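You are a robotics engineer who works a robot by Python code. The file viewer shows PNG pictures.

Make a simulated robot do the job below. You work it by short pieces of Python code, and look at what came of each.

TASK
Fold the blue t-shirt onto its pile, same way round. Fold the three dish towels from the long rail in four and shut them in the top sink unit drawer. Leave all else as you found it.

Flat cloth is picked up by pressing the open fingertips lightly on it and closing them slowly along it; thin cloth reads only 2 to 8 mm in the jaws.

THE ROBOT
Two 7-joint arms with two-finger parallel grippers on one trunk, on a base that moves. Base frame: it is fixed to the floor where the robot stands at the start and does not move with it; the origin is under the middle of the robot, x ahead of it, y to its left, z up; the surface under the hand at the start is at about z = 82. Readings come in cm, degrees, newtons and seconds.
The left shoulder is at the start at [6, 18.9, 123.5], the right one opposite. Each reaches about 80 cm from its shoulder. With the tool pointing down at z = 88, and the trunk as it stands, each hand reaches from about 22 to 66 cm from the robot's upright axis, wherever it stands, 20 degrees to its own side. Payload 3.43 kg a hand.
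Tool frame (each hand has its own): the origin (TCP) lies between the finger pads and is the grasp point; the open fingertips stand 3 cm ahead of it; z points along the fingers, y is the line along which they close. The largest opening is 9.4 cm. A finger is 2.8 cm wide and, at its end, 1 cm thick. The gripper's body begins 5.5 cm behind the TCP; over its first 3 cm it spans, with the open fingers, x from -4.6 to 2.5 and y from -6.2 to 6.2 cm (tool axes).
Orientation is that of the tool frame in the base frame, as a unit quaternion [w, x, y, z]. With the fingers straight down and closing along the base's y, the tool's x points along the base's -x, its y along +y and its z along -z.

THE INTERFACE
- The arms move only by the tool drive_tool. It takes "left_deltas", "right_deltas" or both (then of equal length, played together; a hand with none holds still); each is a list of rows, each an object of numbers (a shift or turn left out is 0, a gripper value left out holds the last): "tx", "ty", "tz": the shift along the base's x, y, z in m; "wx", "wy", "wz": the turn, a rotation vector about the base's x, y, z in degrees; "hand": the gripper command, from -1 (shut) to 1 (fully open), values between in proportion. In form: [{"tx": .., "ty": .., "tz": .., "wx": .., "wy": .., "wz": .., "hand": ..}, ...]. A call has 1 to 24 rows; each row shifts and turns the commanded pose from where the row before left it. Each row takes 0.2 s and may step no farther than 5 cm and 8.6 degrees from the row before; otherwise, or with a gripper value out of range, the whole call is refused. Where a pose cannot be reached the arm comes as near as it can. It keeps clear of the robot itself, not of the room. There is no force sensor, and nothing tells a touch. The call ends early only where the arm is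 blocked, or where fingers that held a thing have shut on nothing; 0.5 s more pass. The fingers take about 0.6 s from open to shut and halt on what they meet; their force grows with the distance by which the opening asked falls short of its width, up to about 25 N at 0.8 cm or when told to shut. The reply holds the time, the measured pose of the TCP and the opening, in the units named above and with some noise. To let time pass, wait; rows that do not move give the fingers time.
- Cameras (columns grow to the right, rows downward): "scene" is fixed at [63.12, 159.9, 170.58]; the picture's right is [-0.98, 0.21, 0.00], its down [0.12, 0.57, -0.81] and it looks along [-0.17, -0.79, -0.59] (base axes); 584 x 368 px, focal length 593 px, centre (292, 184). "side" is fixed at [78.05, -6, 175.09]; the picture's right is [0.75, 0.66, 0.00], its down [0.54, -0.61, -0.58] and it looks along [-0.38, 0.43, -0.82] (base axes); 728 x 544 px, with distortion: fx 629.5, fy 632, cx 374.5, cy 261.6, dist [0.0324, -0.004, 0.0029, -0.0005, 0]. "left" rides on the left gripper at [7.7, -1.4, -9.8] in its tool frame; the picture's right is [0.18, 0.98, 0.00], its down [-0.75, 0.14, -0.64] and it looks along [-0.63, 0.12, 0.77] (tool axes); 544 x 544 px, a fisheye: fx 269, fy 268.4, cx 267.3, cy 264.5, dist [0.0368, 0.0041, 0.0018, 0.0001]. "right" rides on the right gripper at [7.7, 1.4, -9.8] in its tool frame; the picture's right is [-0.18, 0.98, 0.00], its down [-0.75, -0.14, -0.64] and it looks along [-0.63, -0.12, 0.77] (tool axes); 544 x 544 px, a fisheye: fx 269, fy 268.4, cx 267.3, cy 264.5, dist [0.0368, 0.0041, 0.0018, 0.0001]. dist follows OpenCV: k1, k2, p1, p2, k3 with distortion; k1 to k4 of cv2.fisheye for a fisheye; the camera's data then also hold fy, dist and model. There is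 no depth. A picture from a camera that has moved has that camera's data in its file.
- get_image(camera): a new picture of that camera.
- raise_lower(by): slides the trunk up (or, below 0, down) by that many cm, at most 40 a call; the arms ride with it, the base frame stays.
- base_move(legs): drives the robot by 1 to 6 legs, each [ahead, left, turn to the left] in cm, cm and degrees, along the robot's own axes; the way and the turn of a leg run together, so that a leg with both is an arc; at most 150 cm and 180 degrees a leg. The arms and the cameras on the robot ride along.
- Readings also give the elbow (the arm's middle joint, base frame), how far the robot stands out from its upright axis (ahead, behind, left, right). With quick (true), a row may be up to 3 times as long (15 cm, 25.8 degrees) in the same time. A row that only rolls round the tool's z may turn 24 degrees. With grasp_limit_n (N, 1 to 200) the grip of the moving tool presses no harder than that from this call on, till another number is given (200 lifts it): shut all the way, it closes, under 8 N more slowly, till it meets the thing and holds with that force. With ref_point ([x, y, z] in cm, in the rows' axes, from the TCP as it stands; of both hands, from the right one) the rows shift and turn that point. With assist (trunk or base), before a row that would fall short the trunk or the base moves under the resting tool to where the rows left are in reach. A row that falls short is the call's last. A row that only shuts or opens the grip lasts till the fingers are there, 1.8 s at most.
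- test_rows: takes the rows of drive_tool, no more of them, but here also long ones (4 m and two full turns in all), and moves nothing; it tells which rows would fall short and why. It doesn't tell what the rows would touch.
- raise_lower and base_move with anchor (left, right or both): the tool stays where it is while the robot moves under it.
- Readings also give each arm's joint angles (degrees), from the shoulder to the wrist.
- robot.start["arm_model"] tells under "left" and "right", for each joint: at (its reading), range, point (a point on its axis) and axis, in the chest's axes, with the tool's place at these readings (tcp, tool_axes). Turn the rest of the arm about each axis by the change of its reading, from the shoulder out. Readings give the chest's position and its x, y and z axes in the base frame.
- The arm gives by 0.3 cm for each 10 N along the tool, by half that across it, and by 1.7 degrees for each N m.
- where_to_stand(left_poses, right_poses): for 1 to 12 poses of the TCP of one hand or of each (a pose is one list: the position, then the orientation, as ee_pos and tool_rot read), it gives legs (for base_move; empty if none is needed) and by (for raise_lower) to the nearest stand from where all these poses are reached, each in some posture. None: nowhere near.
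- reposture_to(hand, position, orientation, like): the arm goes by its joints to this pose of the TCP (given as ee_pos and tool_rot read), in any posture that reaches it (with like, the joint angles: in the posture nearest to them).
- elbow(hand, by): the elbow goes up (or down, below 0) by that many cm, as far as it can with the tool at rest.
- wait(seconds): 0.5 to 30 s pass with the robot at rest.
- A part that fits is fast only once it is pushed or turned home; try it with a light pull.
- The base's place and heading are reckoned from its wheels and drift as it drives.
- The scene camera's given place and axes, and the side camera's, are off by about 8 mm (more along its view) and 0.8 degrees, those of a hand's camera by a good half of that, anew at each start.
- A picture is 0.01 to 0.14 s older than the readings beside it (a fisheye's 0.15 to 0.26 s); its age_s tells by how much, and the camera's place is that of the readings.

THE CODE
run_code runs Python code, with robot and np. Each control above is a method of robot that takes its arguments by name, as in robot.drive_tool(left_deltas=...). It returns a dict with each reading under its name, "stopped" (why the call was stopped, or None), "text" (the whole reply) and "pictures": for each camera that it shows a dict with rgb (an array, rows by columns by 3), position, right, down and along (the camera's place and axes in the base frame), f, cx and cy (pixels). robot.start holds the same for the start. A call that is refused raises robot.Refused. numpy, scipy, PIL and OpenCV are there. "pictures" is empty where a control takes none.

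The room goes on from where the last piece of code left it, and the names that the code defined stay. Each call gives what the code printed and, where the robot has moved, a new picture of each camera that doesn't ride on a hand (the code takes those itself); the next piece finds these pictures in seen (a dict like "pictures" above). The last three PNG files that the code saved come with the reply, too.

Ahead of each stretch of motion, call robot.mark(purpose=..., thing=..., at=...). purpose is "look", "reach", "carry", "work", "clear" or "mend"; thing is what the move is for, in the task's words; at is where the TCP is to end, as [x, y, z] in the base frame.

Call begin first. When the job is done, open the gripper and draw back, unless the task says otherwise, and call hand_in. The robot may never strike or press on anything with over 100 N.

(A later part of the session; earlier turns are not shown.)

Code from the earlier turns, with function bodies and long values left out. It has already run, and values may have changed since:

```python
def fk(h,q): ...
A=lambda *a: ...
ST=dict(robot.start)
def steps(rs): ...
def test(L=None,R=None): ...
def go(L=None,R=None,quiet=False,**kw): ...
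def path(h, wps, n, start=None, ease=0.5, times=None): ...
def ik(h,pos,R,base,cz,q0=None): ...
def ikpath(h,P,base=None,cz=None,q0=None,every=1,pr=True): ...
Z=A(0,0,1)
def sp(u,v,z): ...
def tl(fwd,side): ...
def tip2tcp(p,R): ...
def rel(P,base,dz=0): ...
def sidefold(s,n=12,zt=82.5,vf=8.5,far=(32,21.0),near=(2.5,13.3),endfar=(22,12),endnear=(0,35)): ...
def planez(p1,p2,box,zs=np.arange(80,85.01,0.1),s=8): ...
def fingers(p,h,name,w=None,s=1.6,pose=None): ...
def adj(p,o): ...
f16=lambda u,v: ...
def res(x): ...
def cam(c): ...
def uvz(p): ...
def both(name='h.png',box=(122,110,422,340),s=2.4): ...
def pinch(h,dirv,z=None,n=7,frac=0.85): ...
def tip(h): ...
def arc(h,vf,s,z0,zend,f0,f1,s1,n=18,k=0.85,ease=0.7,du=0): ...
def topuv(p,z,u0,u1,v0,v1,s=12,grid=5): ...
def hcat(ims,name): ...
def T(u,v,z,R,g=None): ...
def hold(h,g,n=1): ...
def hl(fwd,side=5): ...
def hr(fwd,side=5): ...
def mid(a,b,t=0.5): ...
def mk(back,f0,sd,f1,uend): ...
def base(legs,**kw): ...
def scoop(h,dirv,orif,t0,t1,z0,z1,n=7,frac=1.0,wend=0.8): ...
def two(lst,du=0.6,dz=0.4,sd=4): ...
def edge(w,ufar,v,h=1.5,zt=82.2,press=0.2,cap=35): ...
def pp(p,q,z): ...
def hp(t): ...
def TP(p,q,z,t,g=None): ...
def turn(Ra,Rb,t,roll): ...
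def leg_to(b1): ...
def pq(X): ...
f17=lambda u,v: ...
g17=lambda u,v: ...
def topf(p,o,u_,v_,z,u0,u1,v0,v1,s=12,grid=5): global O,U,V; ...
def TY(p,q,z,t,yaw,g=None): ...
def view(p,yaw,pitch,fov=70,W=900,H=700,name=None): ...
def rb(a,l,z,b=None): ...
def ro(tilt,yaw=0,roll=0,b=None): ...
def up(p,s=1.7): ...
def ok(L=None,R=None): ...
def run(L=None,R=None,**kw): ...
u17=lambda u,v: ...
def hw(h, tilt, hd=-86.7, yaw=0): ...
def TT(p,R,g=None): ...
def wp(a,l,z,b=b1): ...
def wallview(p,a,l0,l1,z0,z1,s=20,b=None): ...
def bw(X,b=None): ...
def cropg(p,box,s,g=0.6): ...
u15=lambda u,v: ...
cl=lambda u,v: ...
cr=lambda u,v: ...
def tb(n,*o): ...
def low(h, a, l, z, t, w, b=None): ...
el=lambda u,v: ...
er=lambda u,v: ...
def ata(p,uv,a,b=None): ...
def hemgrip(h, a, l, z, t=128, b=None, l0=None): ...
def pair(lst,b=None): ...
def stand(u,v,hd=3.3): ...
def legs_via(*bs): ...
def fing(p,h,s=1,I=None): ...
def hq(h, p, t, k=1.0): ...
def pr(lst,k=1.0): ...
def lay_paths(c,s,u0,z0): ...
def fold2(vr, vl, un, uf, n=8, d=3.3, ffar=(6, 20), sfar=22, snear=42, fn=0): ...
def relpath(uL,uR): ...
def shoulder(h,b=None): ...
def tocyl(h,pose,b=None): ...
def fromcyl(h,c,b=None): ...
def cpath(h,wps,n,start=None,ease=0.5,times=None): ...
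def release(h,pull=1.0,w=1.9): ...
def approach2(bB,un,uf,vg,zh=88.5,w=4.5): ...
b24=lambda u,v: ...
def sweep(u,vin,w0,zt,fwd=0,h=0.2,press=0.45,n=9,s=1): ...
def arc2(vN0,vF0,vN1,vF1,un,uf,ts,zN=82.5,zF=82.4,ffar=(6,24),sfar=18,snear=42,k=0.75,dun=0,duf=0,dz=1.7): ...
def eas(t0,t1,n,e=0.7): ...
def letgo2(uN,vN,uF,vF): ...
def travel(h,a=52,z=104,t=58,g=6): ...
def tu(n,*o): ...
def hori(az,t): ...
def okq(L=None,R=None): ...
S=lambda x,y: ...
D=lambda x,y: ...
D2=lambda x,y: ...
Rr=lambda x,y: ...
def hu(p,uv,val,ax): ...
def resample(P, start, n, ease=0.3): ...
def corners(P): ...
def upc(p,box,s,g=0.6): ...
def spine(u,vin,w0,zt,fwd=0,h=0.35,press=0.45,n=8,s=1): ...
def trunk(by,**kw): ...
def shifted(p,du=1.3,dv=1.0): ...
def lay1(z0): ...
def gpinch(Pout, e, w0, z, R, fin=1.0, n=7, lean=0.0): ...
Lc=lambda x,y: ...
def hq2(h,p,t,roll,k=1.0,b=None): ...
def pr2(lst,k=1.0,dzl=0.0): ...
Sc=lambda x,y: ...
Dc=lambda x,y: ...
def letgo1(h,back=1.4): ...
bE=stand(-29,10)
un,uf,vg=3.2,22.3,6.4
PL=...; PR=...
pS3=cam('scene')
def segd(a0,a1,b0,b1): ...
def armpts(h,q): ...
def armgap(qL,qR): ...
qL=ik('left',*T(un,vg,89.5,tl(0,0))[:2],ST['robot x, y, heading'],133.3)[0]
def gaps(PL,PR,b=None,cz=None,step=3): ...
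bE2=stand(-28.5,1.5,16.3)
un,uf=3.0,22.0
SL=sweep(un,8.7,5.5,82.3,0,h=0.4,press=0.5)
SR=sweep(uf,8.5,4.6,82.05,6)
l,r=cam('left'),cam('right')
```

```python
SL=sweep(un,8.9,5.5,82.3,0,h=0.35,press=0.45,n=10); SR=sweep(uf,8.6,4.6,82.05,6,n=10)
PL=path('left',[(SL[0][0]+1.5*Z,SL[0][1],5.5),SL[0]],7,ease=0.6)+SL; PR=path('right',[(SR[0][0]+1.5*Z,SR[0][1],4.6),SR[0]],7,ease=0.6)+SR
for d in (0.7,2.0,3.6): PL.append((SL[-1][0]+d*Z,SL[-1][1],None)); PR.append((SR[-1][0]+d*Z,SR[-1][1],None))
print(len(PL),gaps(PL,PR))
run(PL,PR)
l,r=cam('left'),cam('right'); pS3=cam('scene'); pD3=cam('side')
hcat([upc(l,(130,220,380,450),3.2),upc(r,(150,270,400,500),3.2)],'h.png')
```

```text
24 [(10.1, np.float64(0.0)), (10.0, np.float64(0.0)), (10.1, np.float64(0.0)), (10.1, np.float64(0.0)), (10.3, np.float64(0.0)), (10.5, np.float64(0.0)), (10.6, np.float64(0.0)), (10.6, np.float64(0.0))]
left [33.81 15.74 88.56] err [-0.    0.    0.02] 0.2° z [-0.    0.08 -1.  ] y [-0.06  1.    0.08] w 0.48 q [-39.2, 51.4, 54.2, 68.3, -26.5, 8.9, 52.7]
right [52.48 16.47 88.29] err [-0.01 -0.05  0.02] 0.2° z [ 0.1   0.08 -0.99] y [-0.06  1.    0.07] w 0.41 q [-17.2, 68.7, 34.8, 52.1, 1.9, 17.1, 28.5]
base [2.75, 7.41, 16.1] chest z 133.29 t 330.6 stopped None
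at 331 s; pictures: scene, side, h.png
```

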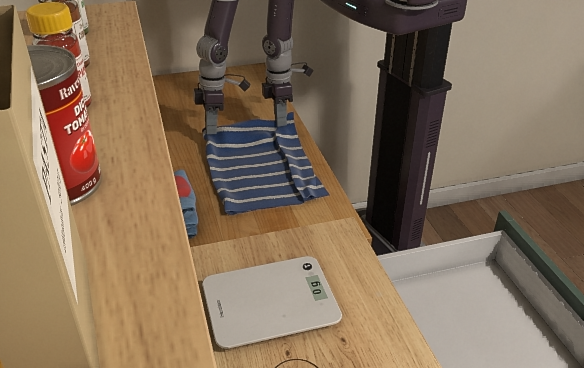

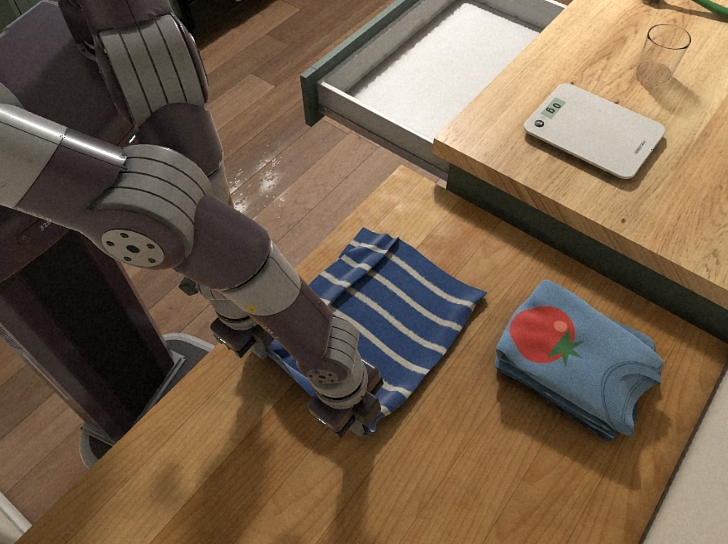

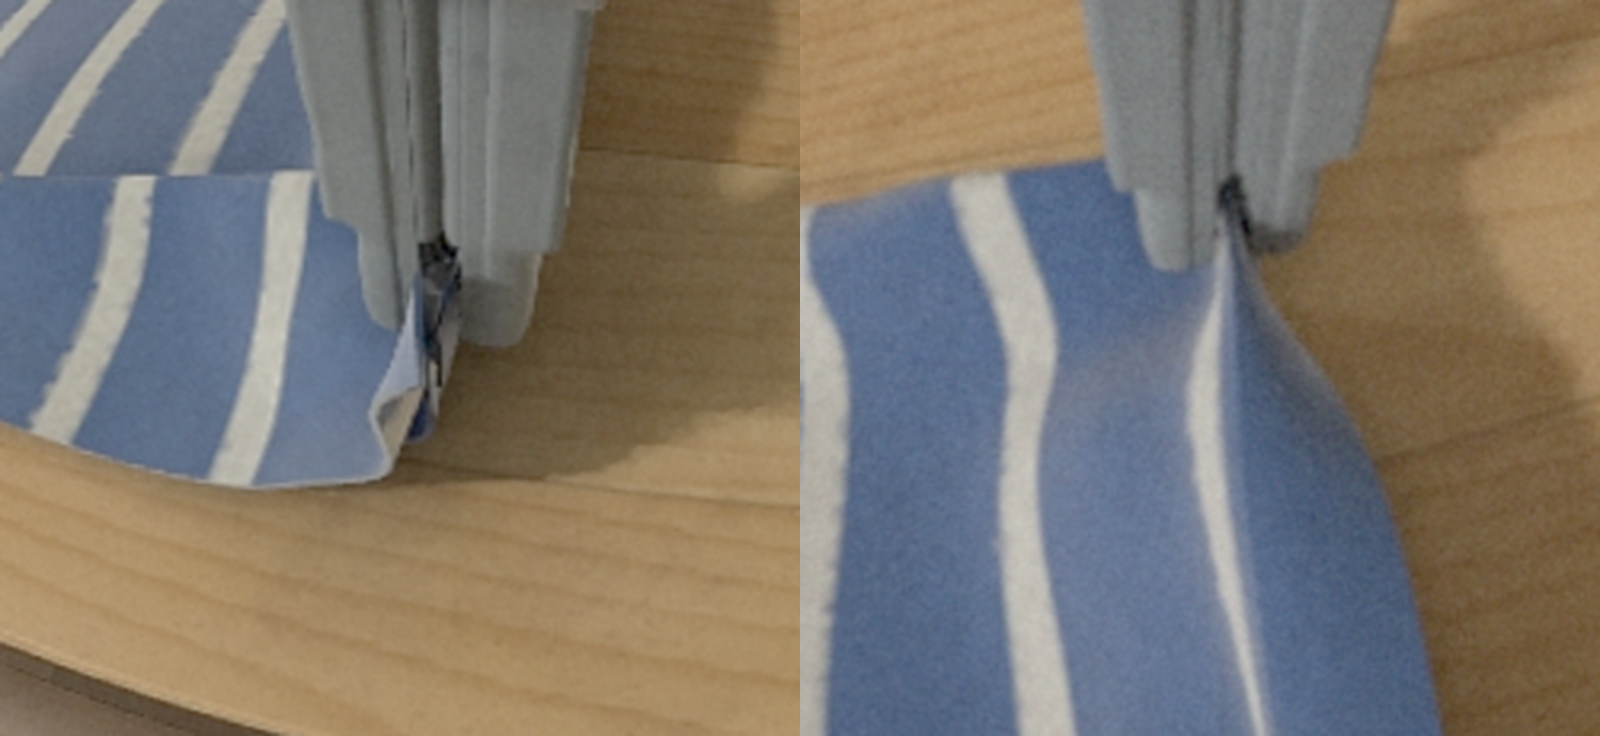

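```python
WL=[T(un,8,98,tl(0,-2)),T(un,3,113,tl(0,-10))]; WR=[T(uf,8,98,tl(6,5)),T(uf,3,113,tl(8,8))]
PL=path('left',WL,14,ease=0.5); PR=path('right',WR,14,ease=0.5)
print(ok(PL,PR),gaps(PL,PR,step=2)); ikpath('left',PL,every=4); _=ikpath('right',PR,every=4)
```

```text
True [(10.8, np.float64(0.0)), (10.9, np.float64(0.0)), (11.7, np.float64(0.0)), (13.9, np.float64(0.0)), (15.4, np.float64(0.0)), (15.5, np.float64(0.0)), (15.5, np.float64(0.0))]
l 0 [33.8 15.7 89.6] q [-39.  51.  51.  72. -24.   8.  49.] e 0.00 elb [ 28.  17. 137.] wr [ 34.  14. 110.]
l 4 [33.8 15.6 96.9] q [-37.  40.  43.  90.   0.   6.  24.] e 0.00 elb [ 28.  18. 144.] wr [ 34.  16. 117.]
l 8 [ 33.9  14.1 108.1] q [-36.  18.  44.  99.  18.  18.   6.] e 0.00 elb [ 22.  20. 153.] wr [ 34.  16. 129.]
l 12 [ 34.1  11.3 115. ] q [-38.   9.  39. 102.  19.  27.   8.] e 0.00 elb [ 19.  21. 157.] wr [ 34.  15. 135.]
l 13 [ 34.1  10.9 116. ] q [-38.   9.  38. 102.  19.  28.   9.] e 0.00 elb [ 18.  21. 157.] wr [ 34.  14. 136.]
r 0 [52.5 16.5 89.3] q [-17.  67.  35.  53.   2.  18.  28.] e 0.00 elb [ 38.   7. 133.] wr [ 50.  15. 110.]
r 4 [52.5 16.4 96.8] q [-17.  52.  38.  63.   3.  20.  27.] e 0.00 elb [ 38.   6. 140.] wr [ 50.  15. 117.]
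r 8 [ 52.6  14.6 108.1] q [-14.  32.  38.  76.   6.  25.  22.] e 0.00 elb [ 35.   3. 149.] wr [ 50.  12. 128.]
r 12 [ 52.7  11.5 115. ] q [-10.  20.  37.  83.   8.  29.  16.] e 0.00 elb [ 32.  -0. 154.] wr [ 50.   9. 135.]
r 13 [ 52.7  11.  115.9] q [-9. 19. 37. 84.  9. 30. 15.] e 0.00 elb [ 32.  -1. 154.] wr [ 50.   8. 136.]
at 331 s; pictures: scene, side
```

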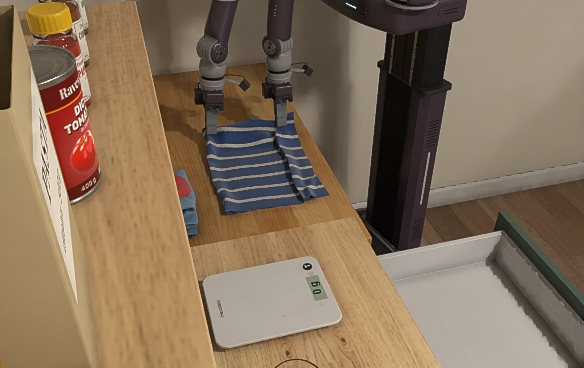

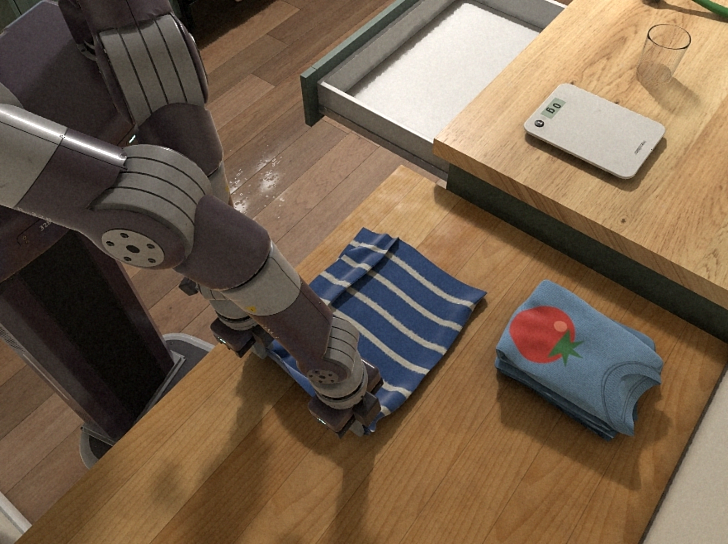

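```python
WL=[T(un,8,99,tl(0,-2)),T(un,3,120,tl(0,-12))]; WR=[T(uf,8,99,tl(6,5)),T(uf,3,120,tl(8,10))]
PL=path('left',WL,16,ease=0.6); PR=path('right',WR,16,ease=0.6)
print(gaps(PL,PR,step=3))
robot.mark(purpose='carry',thing='blue striped dish towel',at=list(map(float,WR[-1][0])))
run(PL,PR)
l,r=cam('left'),cam('right'); pS3=cam('scene'); pD3=cam('side')
hcat([cropg(pS3,(150,0,350,180),4.5),cropg(pD3,(100,150,460,500),2.3)],'a.png'); hcat([up(l,1.5),up(r,1.5)],'h.png')
```

```text
[(10.8, np.float64(0.0)), (11.0, np.float64(0.0)), (13.6, np.float64(0.0)), (15.4, np.float64(0.0)), (15.6, np.float64(0.0)), (15.8, np.float64(0.0))]
left [ 34.12  11.   122.9 ] err [ 0.03  0.01 -0.03] 0.1° z [ 0.01 -0.21 -0.98] y [-0.06  0.98 -0.21] w 0.48 q [-37.4, 6.3, 23.5, 109.9, 18.3, 36.8, 10.2]
right [ 52.71  10.89 122.87] err [ 0.01 -0.03 -0.06] 0.2° z [ 0.13  0.18 -0.98] y [-0.05  0.98  0.17] w 0.41 q [-8.3, 9.9, 37.0, 82.8, 9.7, 39.6, 15.1]
base [2.75, 7.4, 16.1] chest z 133.56 t 334.3 stopped None
at 334 s; pictures: scene, side, a.png, h.png
```

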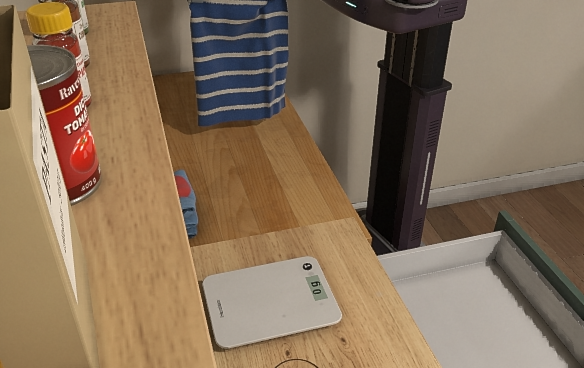

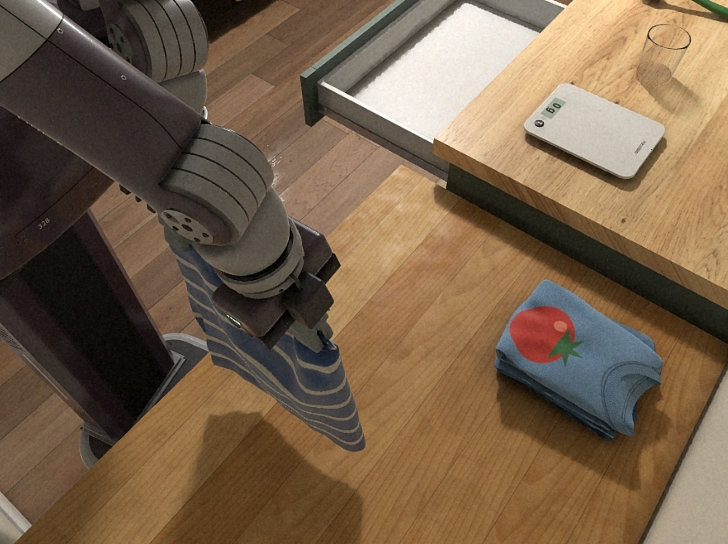

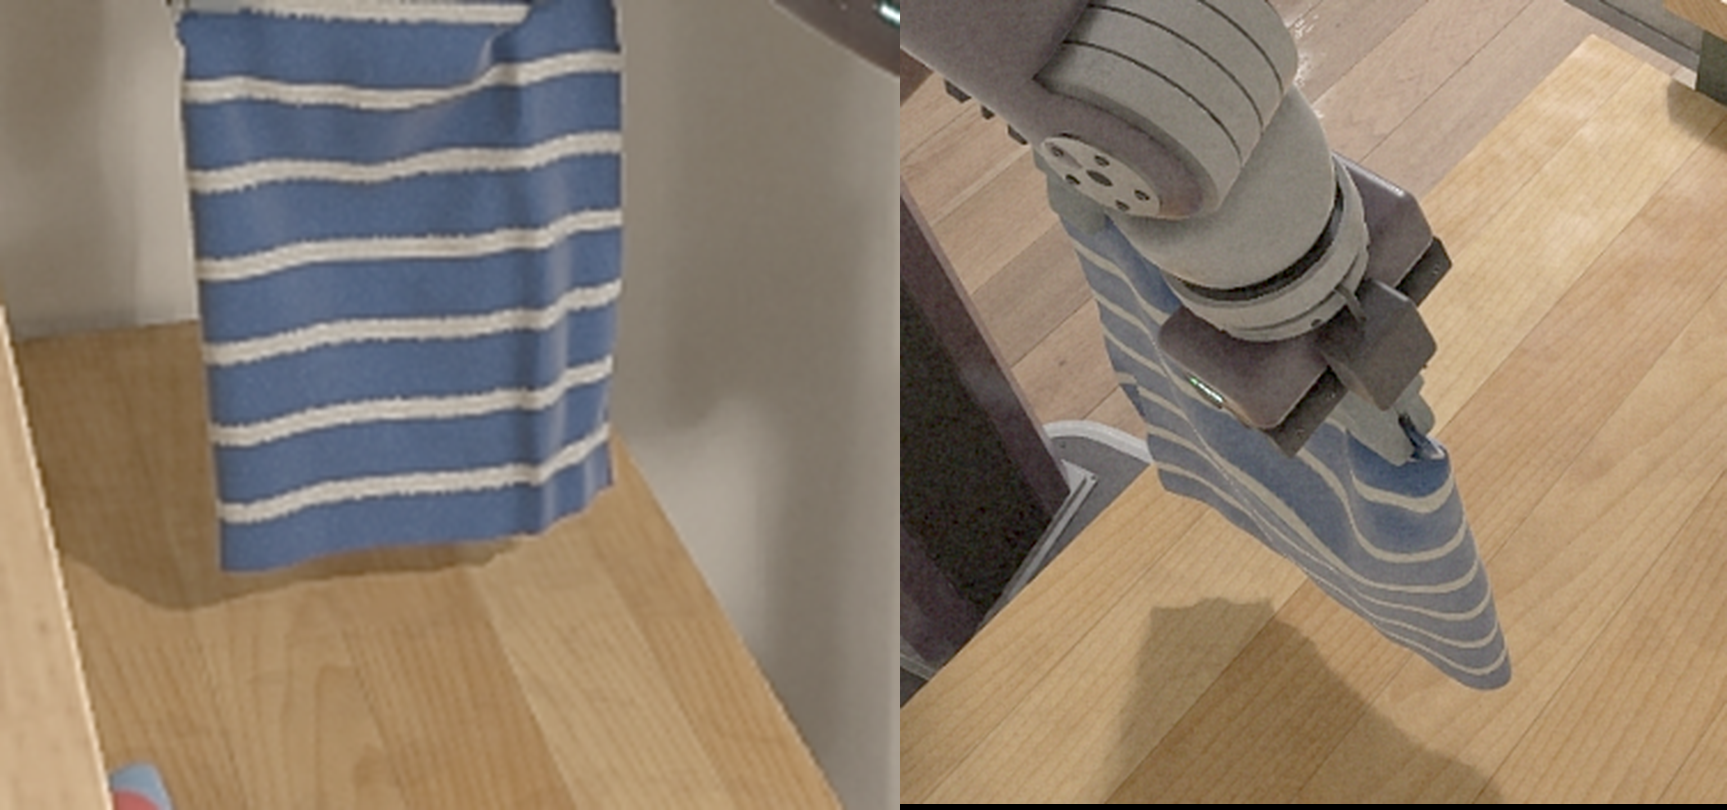

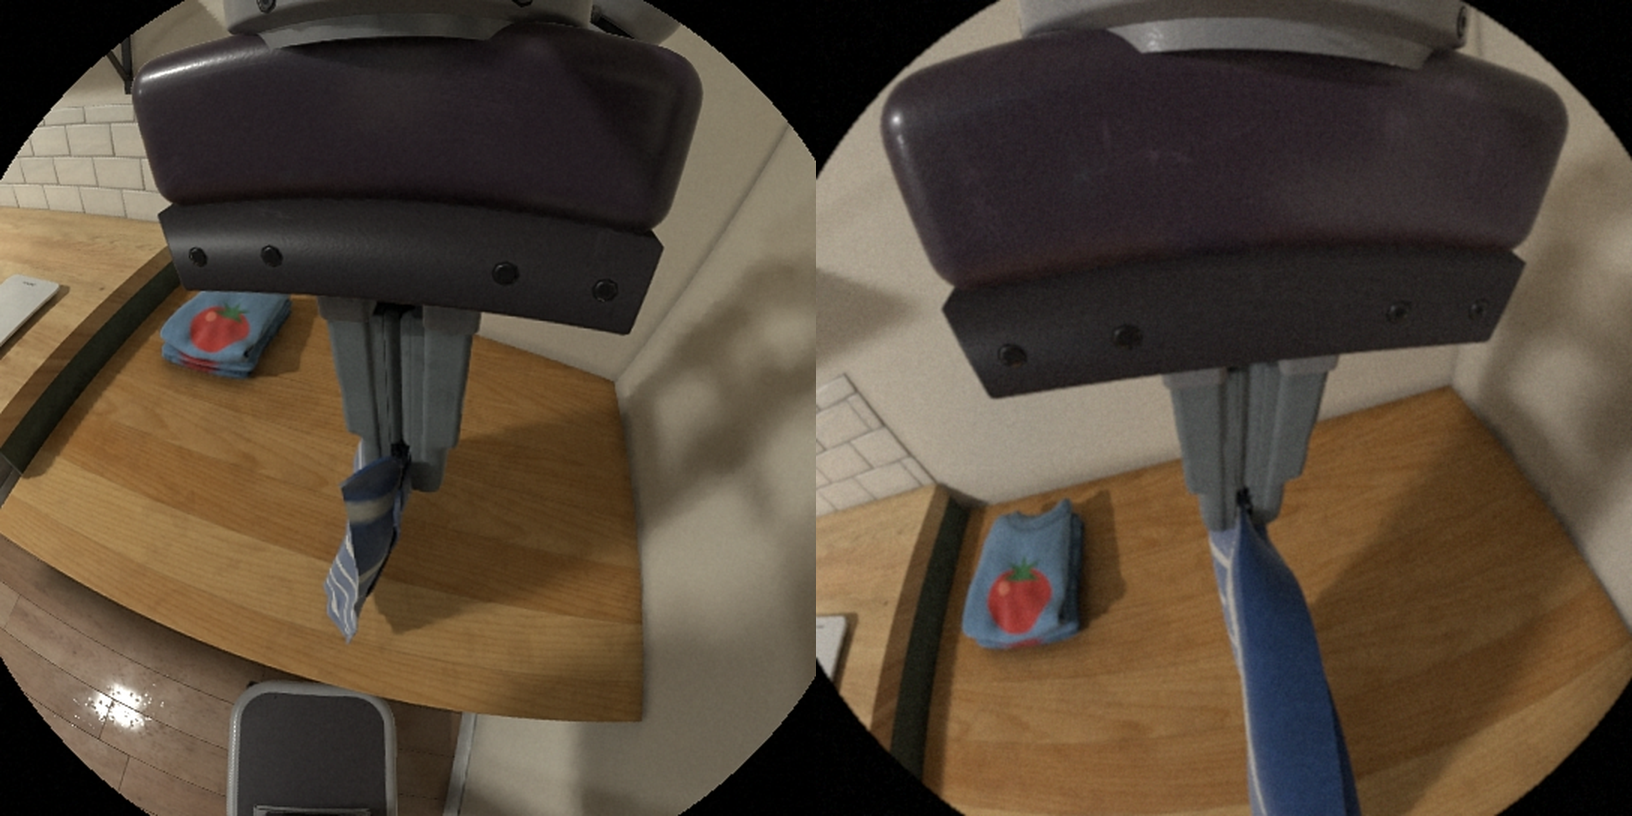

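```python
Sc=lambda x,y:(150+(x+.5)/4.5-.5,(y+.5)/4.5-.5)
Dc=lambda x,y:(100+(x-900+.5)/2.3-.5,150+(y+.5)/2.3-.5)
tu('far bottom',(pS3,Sc(222,572)),(pD3,Dc(1500,688)))
tu('near bottom',(pS3,Sc(610,485)),(pD3,Dc(1165,490)))
print(hu(pS3,Sc(180,30),4,1),hu(pS3,Sc(620,60),4,1),hu(pS3,Sc(620,280),4,1))
print(uvz(tip('left')),uvz(tip('right')))
```

```text
far bottom [26.3  6.6 85.9] [0.12, 0.12]
near bottom [ 0.4  3.4 86.6] [0.22, 0.22]
[ 25.4   4.  119.1] [  0.1   4.  115. ] [  0.1   4.  101.1]
[  3.   3. 120.] [ 22.   3. 120.]
at 334 s; pictures: none, as the robot has not moved
```

```python
bD=stand(-57,97,16.3)
robot.mark(purpose='carry',thing='blue striped dish towel',at=list(map(float,sp(-6.5,98.5,123))))
base(legs_via(stand(-57.5,28,16.3),bD))
l,r=cam('left'),cam('right'); pS3=cam('scene'); pD3=cam('side'); print(uvz(tip('left')),uvz(tip('right')))
hcat([up(l,1.5),up(r,1.5)],'h.png')
hcat([topuv(l,83.7,-40,10,58,130,s=10),topuv(r,83.7,-40,10,58,130,s=10)],'a.png')
```

```text
left [ -0.72 102.91 122.88] err [0. 0. 0.] 0.0° z [ 0.01 -0.2  -0.98] y [-0.06  0.98 -0.2 ] w 0.48 q [-37.5, 6.3, 23.5, 110.0, 18.3, 36.7, 10.2]
right [ 17.87 102.95 122.91] err [0. 0. 0.] 0.0° z [ 0.13  0.18 -0.98] y [-0.06  0.98  0.17] w 0.41 q [-8.3, 9.8, 37.0, 82.8, 9.7, 39.6, 15.1]
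base [-32.25, 98.79, 16.6] chest z 133.56 t 340.6 stopped None
[-26.46  96.78 119.94] [ -7.48  96.88 119.98]
at 341 s; pictures: scene, side, h.png, a.png
```

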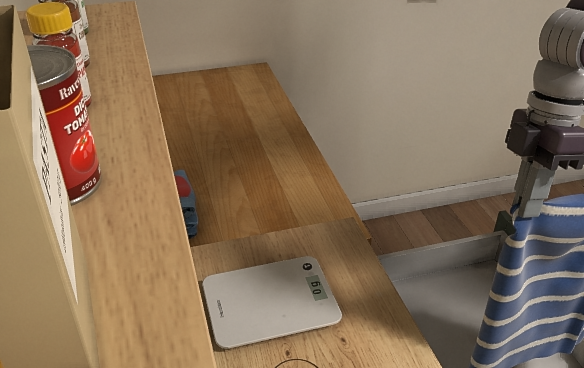

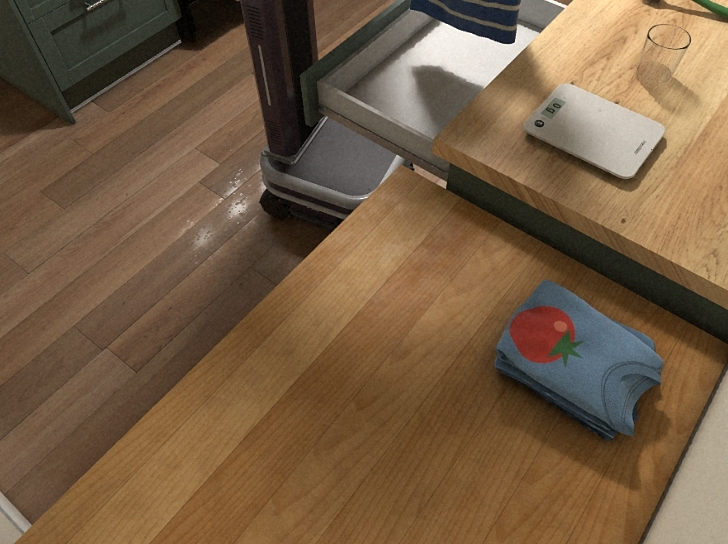

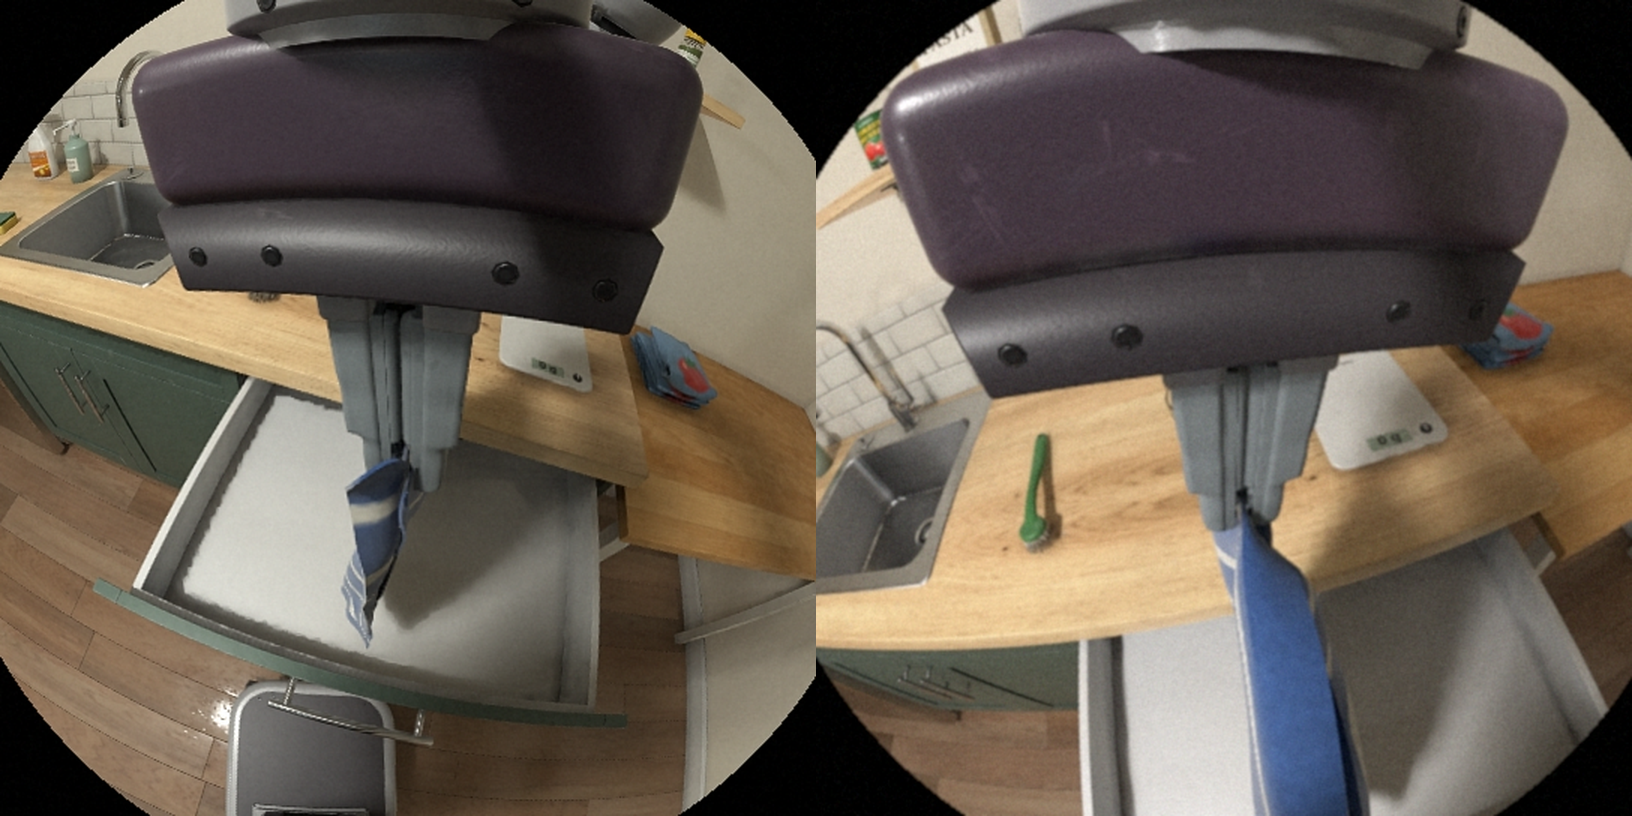

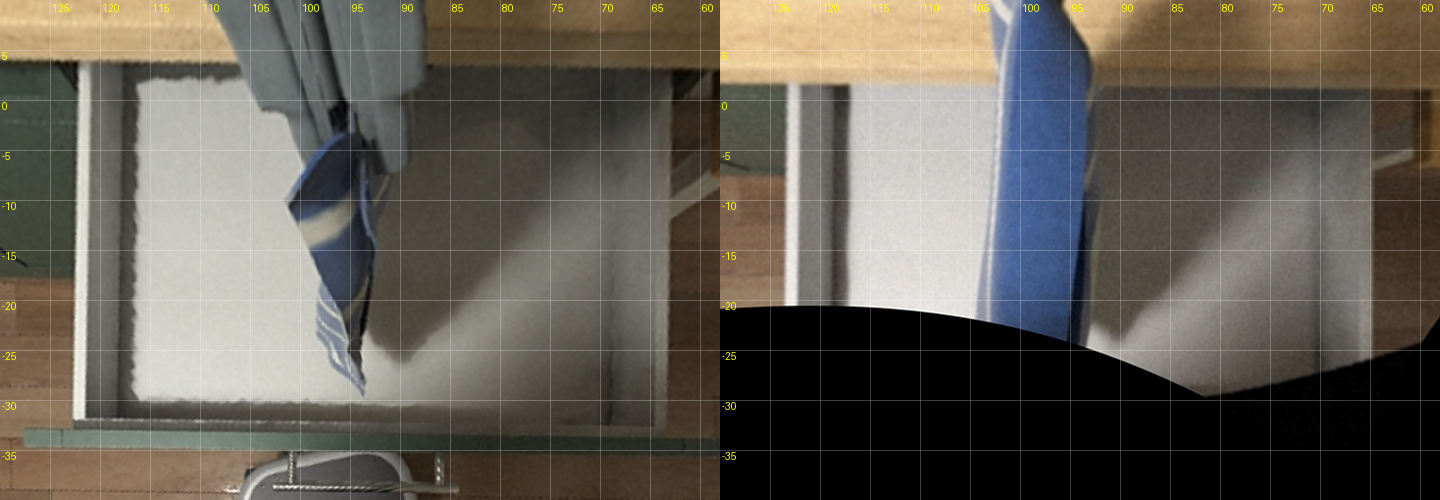

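```python
def pd(lst,uN,uF,fwd=8):
    return [T(uN,v,z+0.15,tl(0,sn)) for v,z,sn,sf in lst],[T(uF,v,z-0.15,tl(fwd,sf)) for v,z,sn,sf in lst]
uN,uF=-25.4,-6.4
WL,WR=pd([(96.5,112.5,-12,10),(101,109.3,-11,11),(106,106.5,-10,12),(110.5,103.8,-8,13),(116,97.5,-6,15),(120.5,90.8,-4,17)],uN,uF)
PL=path('left',WL,24,ease=0.4); PR=path('right',WR,24,ease=0.4)
print(ok(PL,PR),gaps(PL,PR)); ikpath('left',PL,every=6); _=ikpath('right',PR,every=6)
```

```text
True [(15.8, np.float64(0.0)), (16.1, np.float64(0.0)), (16.6, np.float64(0.0)), (17.0, np.float64(0.0)), (17.0, np.float64(0.0)), (17.1, np.float64(0.0)), (17.1, np.float64(0.0)), (17.1, np.float64(0.0))]
l 0 [ -0.5 102.8 121.7] q [-37.   9.  24. 109.  19.  35.   8.] e 0.00 elb [-19. 114. 161.] wr [ -1. 107. 142.]
l 6 [  0.3 103.5 114.4] q [-35.  16.  32. 105.  27.  25.  -2.] e 0.00 elb [-15. 113. 157.] wr [  0. 108. 134.]
l 12 [ -0.4 115.4 107.7] q [-17.  19.  43. 102.  30.  17. -25.] e 0.00 elb [-11. 118. 153.] wr [ -1. 118. 128.]
l 18 [ -0.8 123.1  98.9] q [ -5.  32.  52.  88.  31.  11. -39.] e 0.00 elb [ -8. 124. 146.] wr [ -1. 125. 119.]
l 23 [ -1.  126.2  93.9] q [ -0.  41.  53.  80.  30.   8. -43.] e 0.00 elb [ -7. 126. 141.] wr [ -1. 128. 114.]
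r 0 [ 18.1 102.8 121.7] q [-8. 12. 37. 81. 10. 39. 15.] e 0.00 elb [ -5.  90. 157.] wr [ 15.  99. 142.]
r 6 [ 18.9 103.3 114.2] q [-8. 21. 42. 78. 13. 29. 11.] e 0.00 elb [ -2.  91. 153.] wr [ 16.  99. 134.]
r 12 [ 18.2 115.2 107.4] q [-21.  41.  37.  63.  13.  27.  24.] e 0.00 elb [ -0.  98. 146.] wr [ 16. 111. 127.]
r 18 [ 17.8 123.1  98.5] q [-27.  65.  28.  44.  14.  27.  30.] e 0.00 elb [  0. 103. 136.] wr [ 15. 117. 118.]
r 23 [ 17.6 126.2  93.5] q [-30.  82.  19.  32.  14.  29.  33.] e 0.00 elb [ -0. 104. 129.] wr [ 15. 120. 113.]
at 343 s; pictures: scene, side
```

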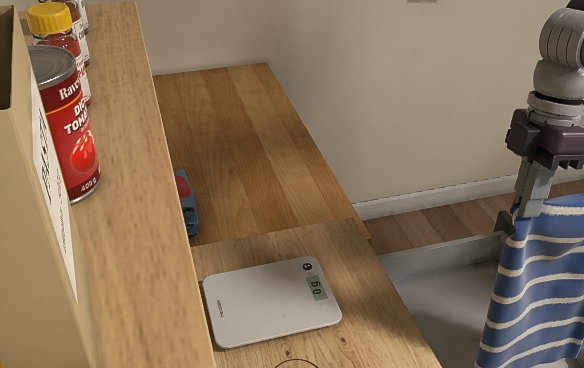

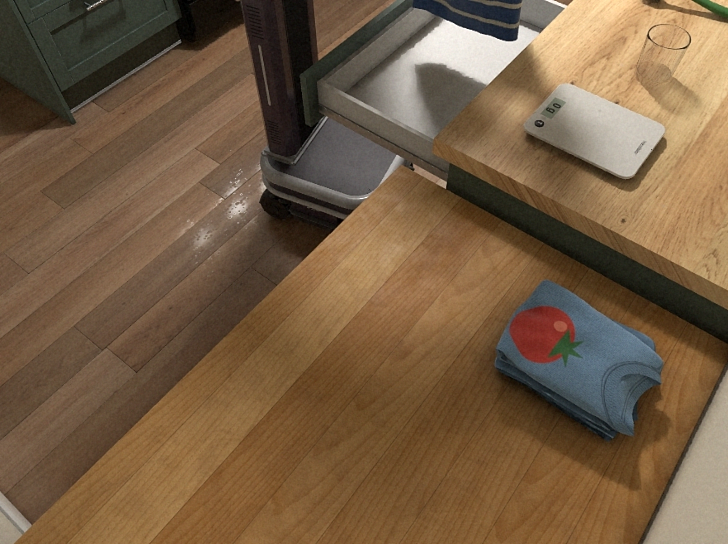

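```python
WL,WR=pd([(96.5,112.5,-12,10),(101,109.3,-11,11),(106,106.5,-10,12),(110.5,103.5,-8,13)],uN,uF)
PL=path('left',WL,16,ease=0.5); PR=path('right',WR,16,ease=0.5)
robot.mark(purpose='work',thing='blue striped dish towel',at=list(map(float,WR[-1][0])))
run(PL,PR)
l,r=cam('left'),cam('right'); pS3=cam('scene'); pD3=cam('side')
hcat([upc(l,(130,250,430,500),3),cropg(pD3,(380,0,580,110),4.5)],'h.png')
hcat([topuv(l,76.3,-36,4,90,126,s=16),topuv(r,76.1,-36,4,90,126,s=16),topuv(pD3,76.1,-36,4,90,126,s=16)],'a.png')
```

```text
left [ -0.52 116.65 106.58] err [-0.08  0.18 -0.04] 0.2° z [ 0.01 -0.14 -0.99] y [-0.06  0.99 -0.14] w 0.48 q [-15.6, 19.0, 45.2, 101.9, 31.3, 15.6, -28.0]
right [ 18.08 116.65 106.22] err [-0.09  0.19 -0.02] 0.2° z [ 0.13  0.23 -0.96] y [-0.05  0.97  0.23] w 0.41 q [-22.2, 41.9, 36.8, 62.6, 13.4, 24.9, 25.1]
base [-32.25, 98.79, 16.6] chest z 133.56 t 346.7 stopped None
at 347 s; pictures: scene, side, h.png, a.png
```

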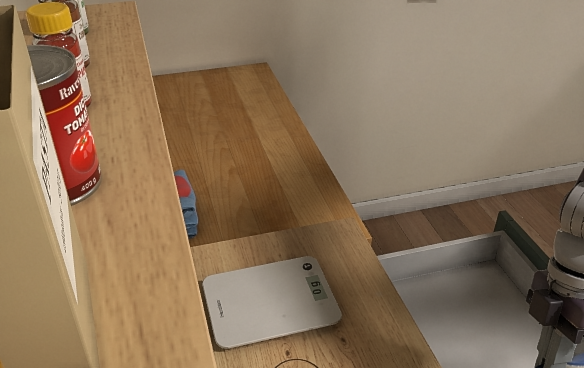

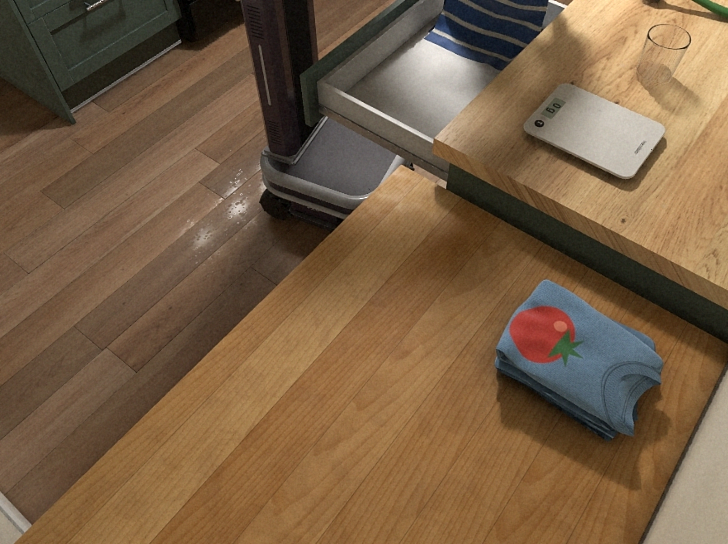

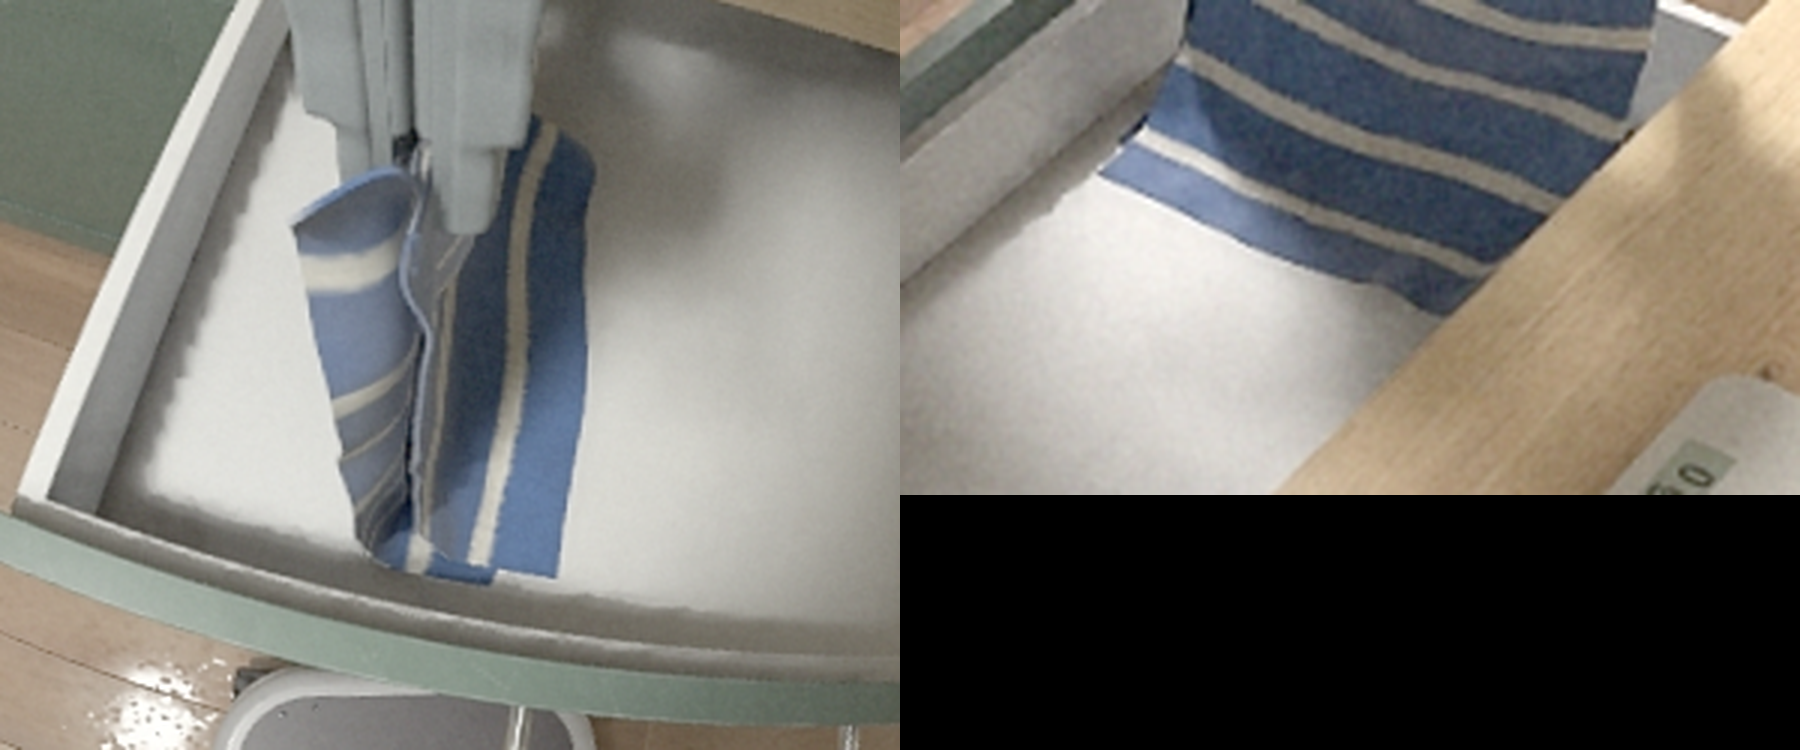

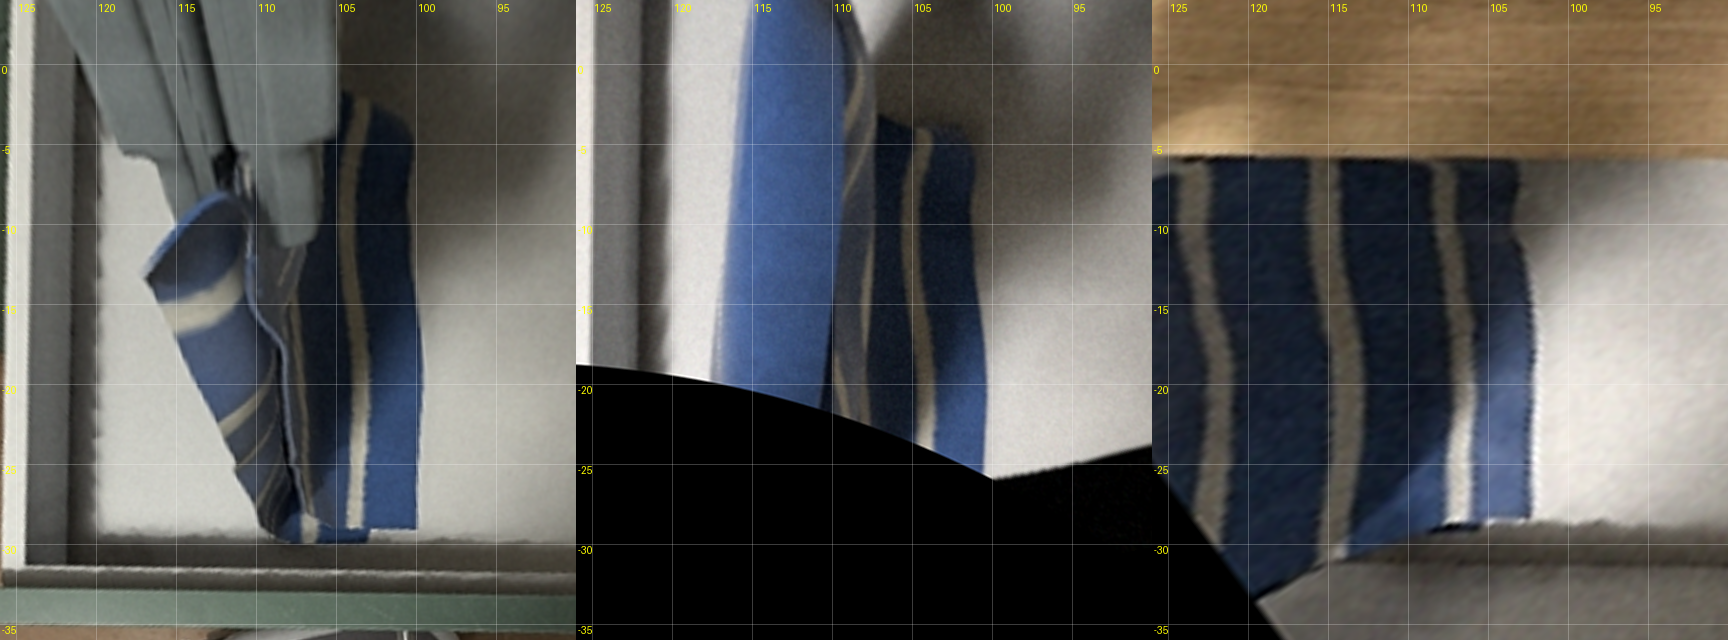

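```python
WL,WR=pd([(115.8,97.3,-6,15),(120.6,90.5,-4,17)],uN,uF)
PL=path('left',WL,8,ease=0.5); PR=path('right',WR,8,ease=0.5)
WL,WR=pd([(114.5,88,-2,17),(108.8,84.6,2,17),(105.2,80.8,6,17)],uN,uF)
WL.append(T(uN,103.4,78.0,tl(0,9))); WR.append(T(uF,104.2,77.7,tl(8,17)))
PL+=path('left',WL,14,start=PL[-1],ease=0.5); PR+=path('right',WR,14,start=PR[-1],ease=0.5)
print(gaps(PL,PR)); C=corners([(p,R,0.5) for p,R,_ in PL]).reshape(-1,3); print('near hand low points near the front',C[C[:,0]<-31][:,2].min())
C=corners([(p,R,0.5) for p,R,_ in PR]).reshape(-1,3); print('far hand max u',C[:,0].max())
robot.mark(purpose='work',thing='blue striped dish towel',at=list(map(float,WR[-1][0])))
run(PL,PR)
l,r=cam('left'),cam('right'); pS3=cam('scene'); pD3=cam('side')
hcat([up(l,1.5),up(r,1.5)],'h.png'); cropg(pD3,(380,0,580,110),6).save('a.png')
```

```text
[(17.0, np.float64(0.0)), (17.0, np.float64(0.0)), (17.1, np.float64(0.0)), (16.8, np.float64(0.0)), (15.8, np.float64(0.0)), (14.6, np.float64(0.0)), (13.6, np.float64(0.0)), (12.7, np.float64(0.0))]
near hand low points near the front 88.69157485360437
far hand max u -3.027738241949327
left [  0.06 108.57  80.96] err [ 0.04  0.07 -0.  ] 0.2° z [-0.01  0.16 -0.99] y [-0.06  0.99  0.16] w 0.48 q [-39.7, 98.6, -11.2, 93.9, 106.2, -8.4, -79.7]
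right [ 18.49 110.15  80.45] err [-0.06  0.18 -0.09] 0.2° z [ 0.12  0.3  -0.95] y [-0.05  0.96  0.29] w 0.41 q [-13.6, 87.0, 40.7, 23.2, 39.4, 17.6, -8.3]
base [-32.25, 98.79, 16.6] chest z 133.55 t 352.1 stopped None
at 352 s; pictures: scene, side, h.png, a.png
```

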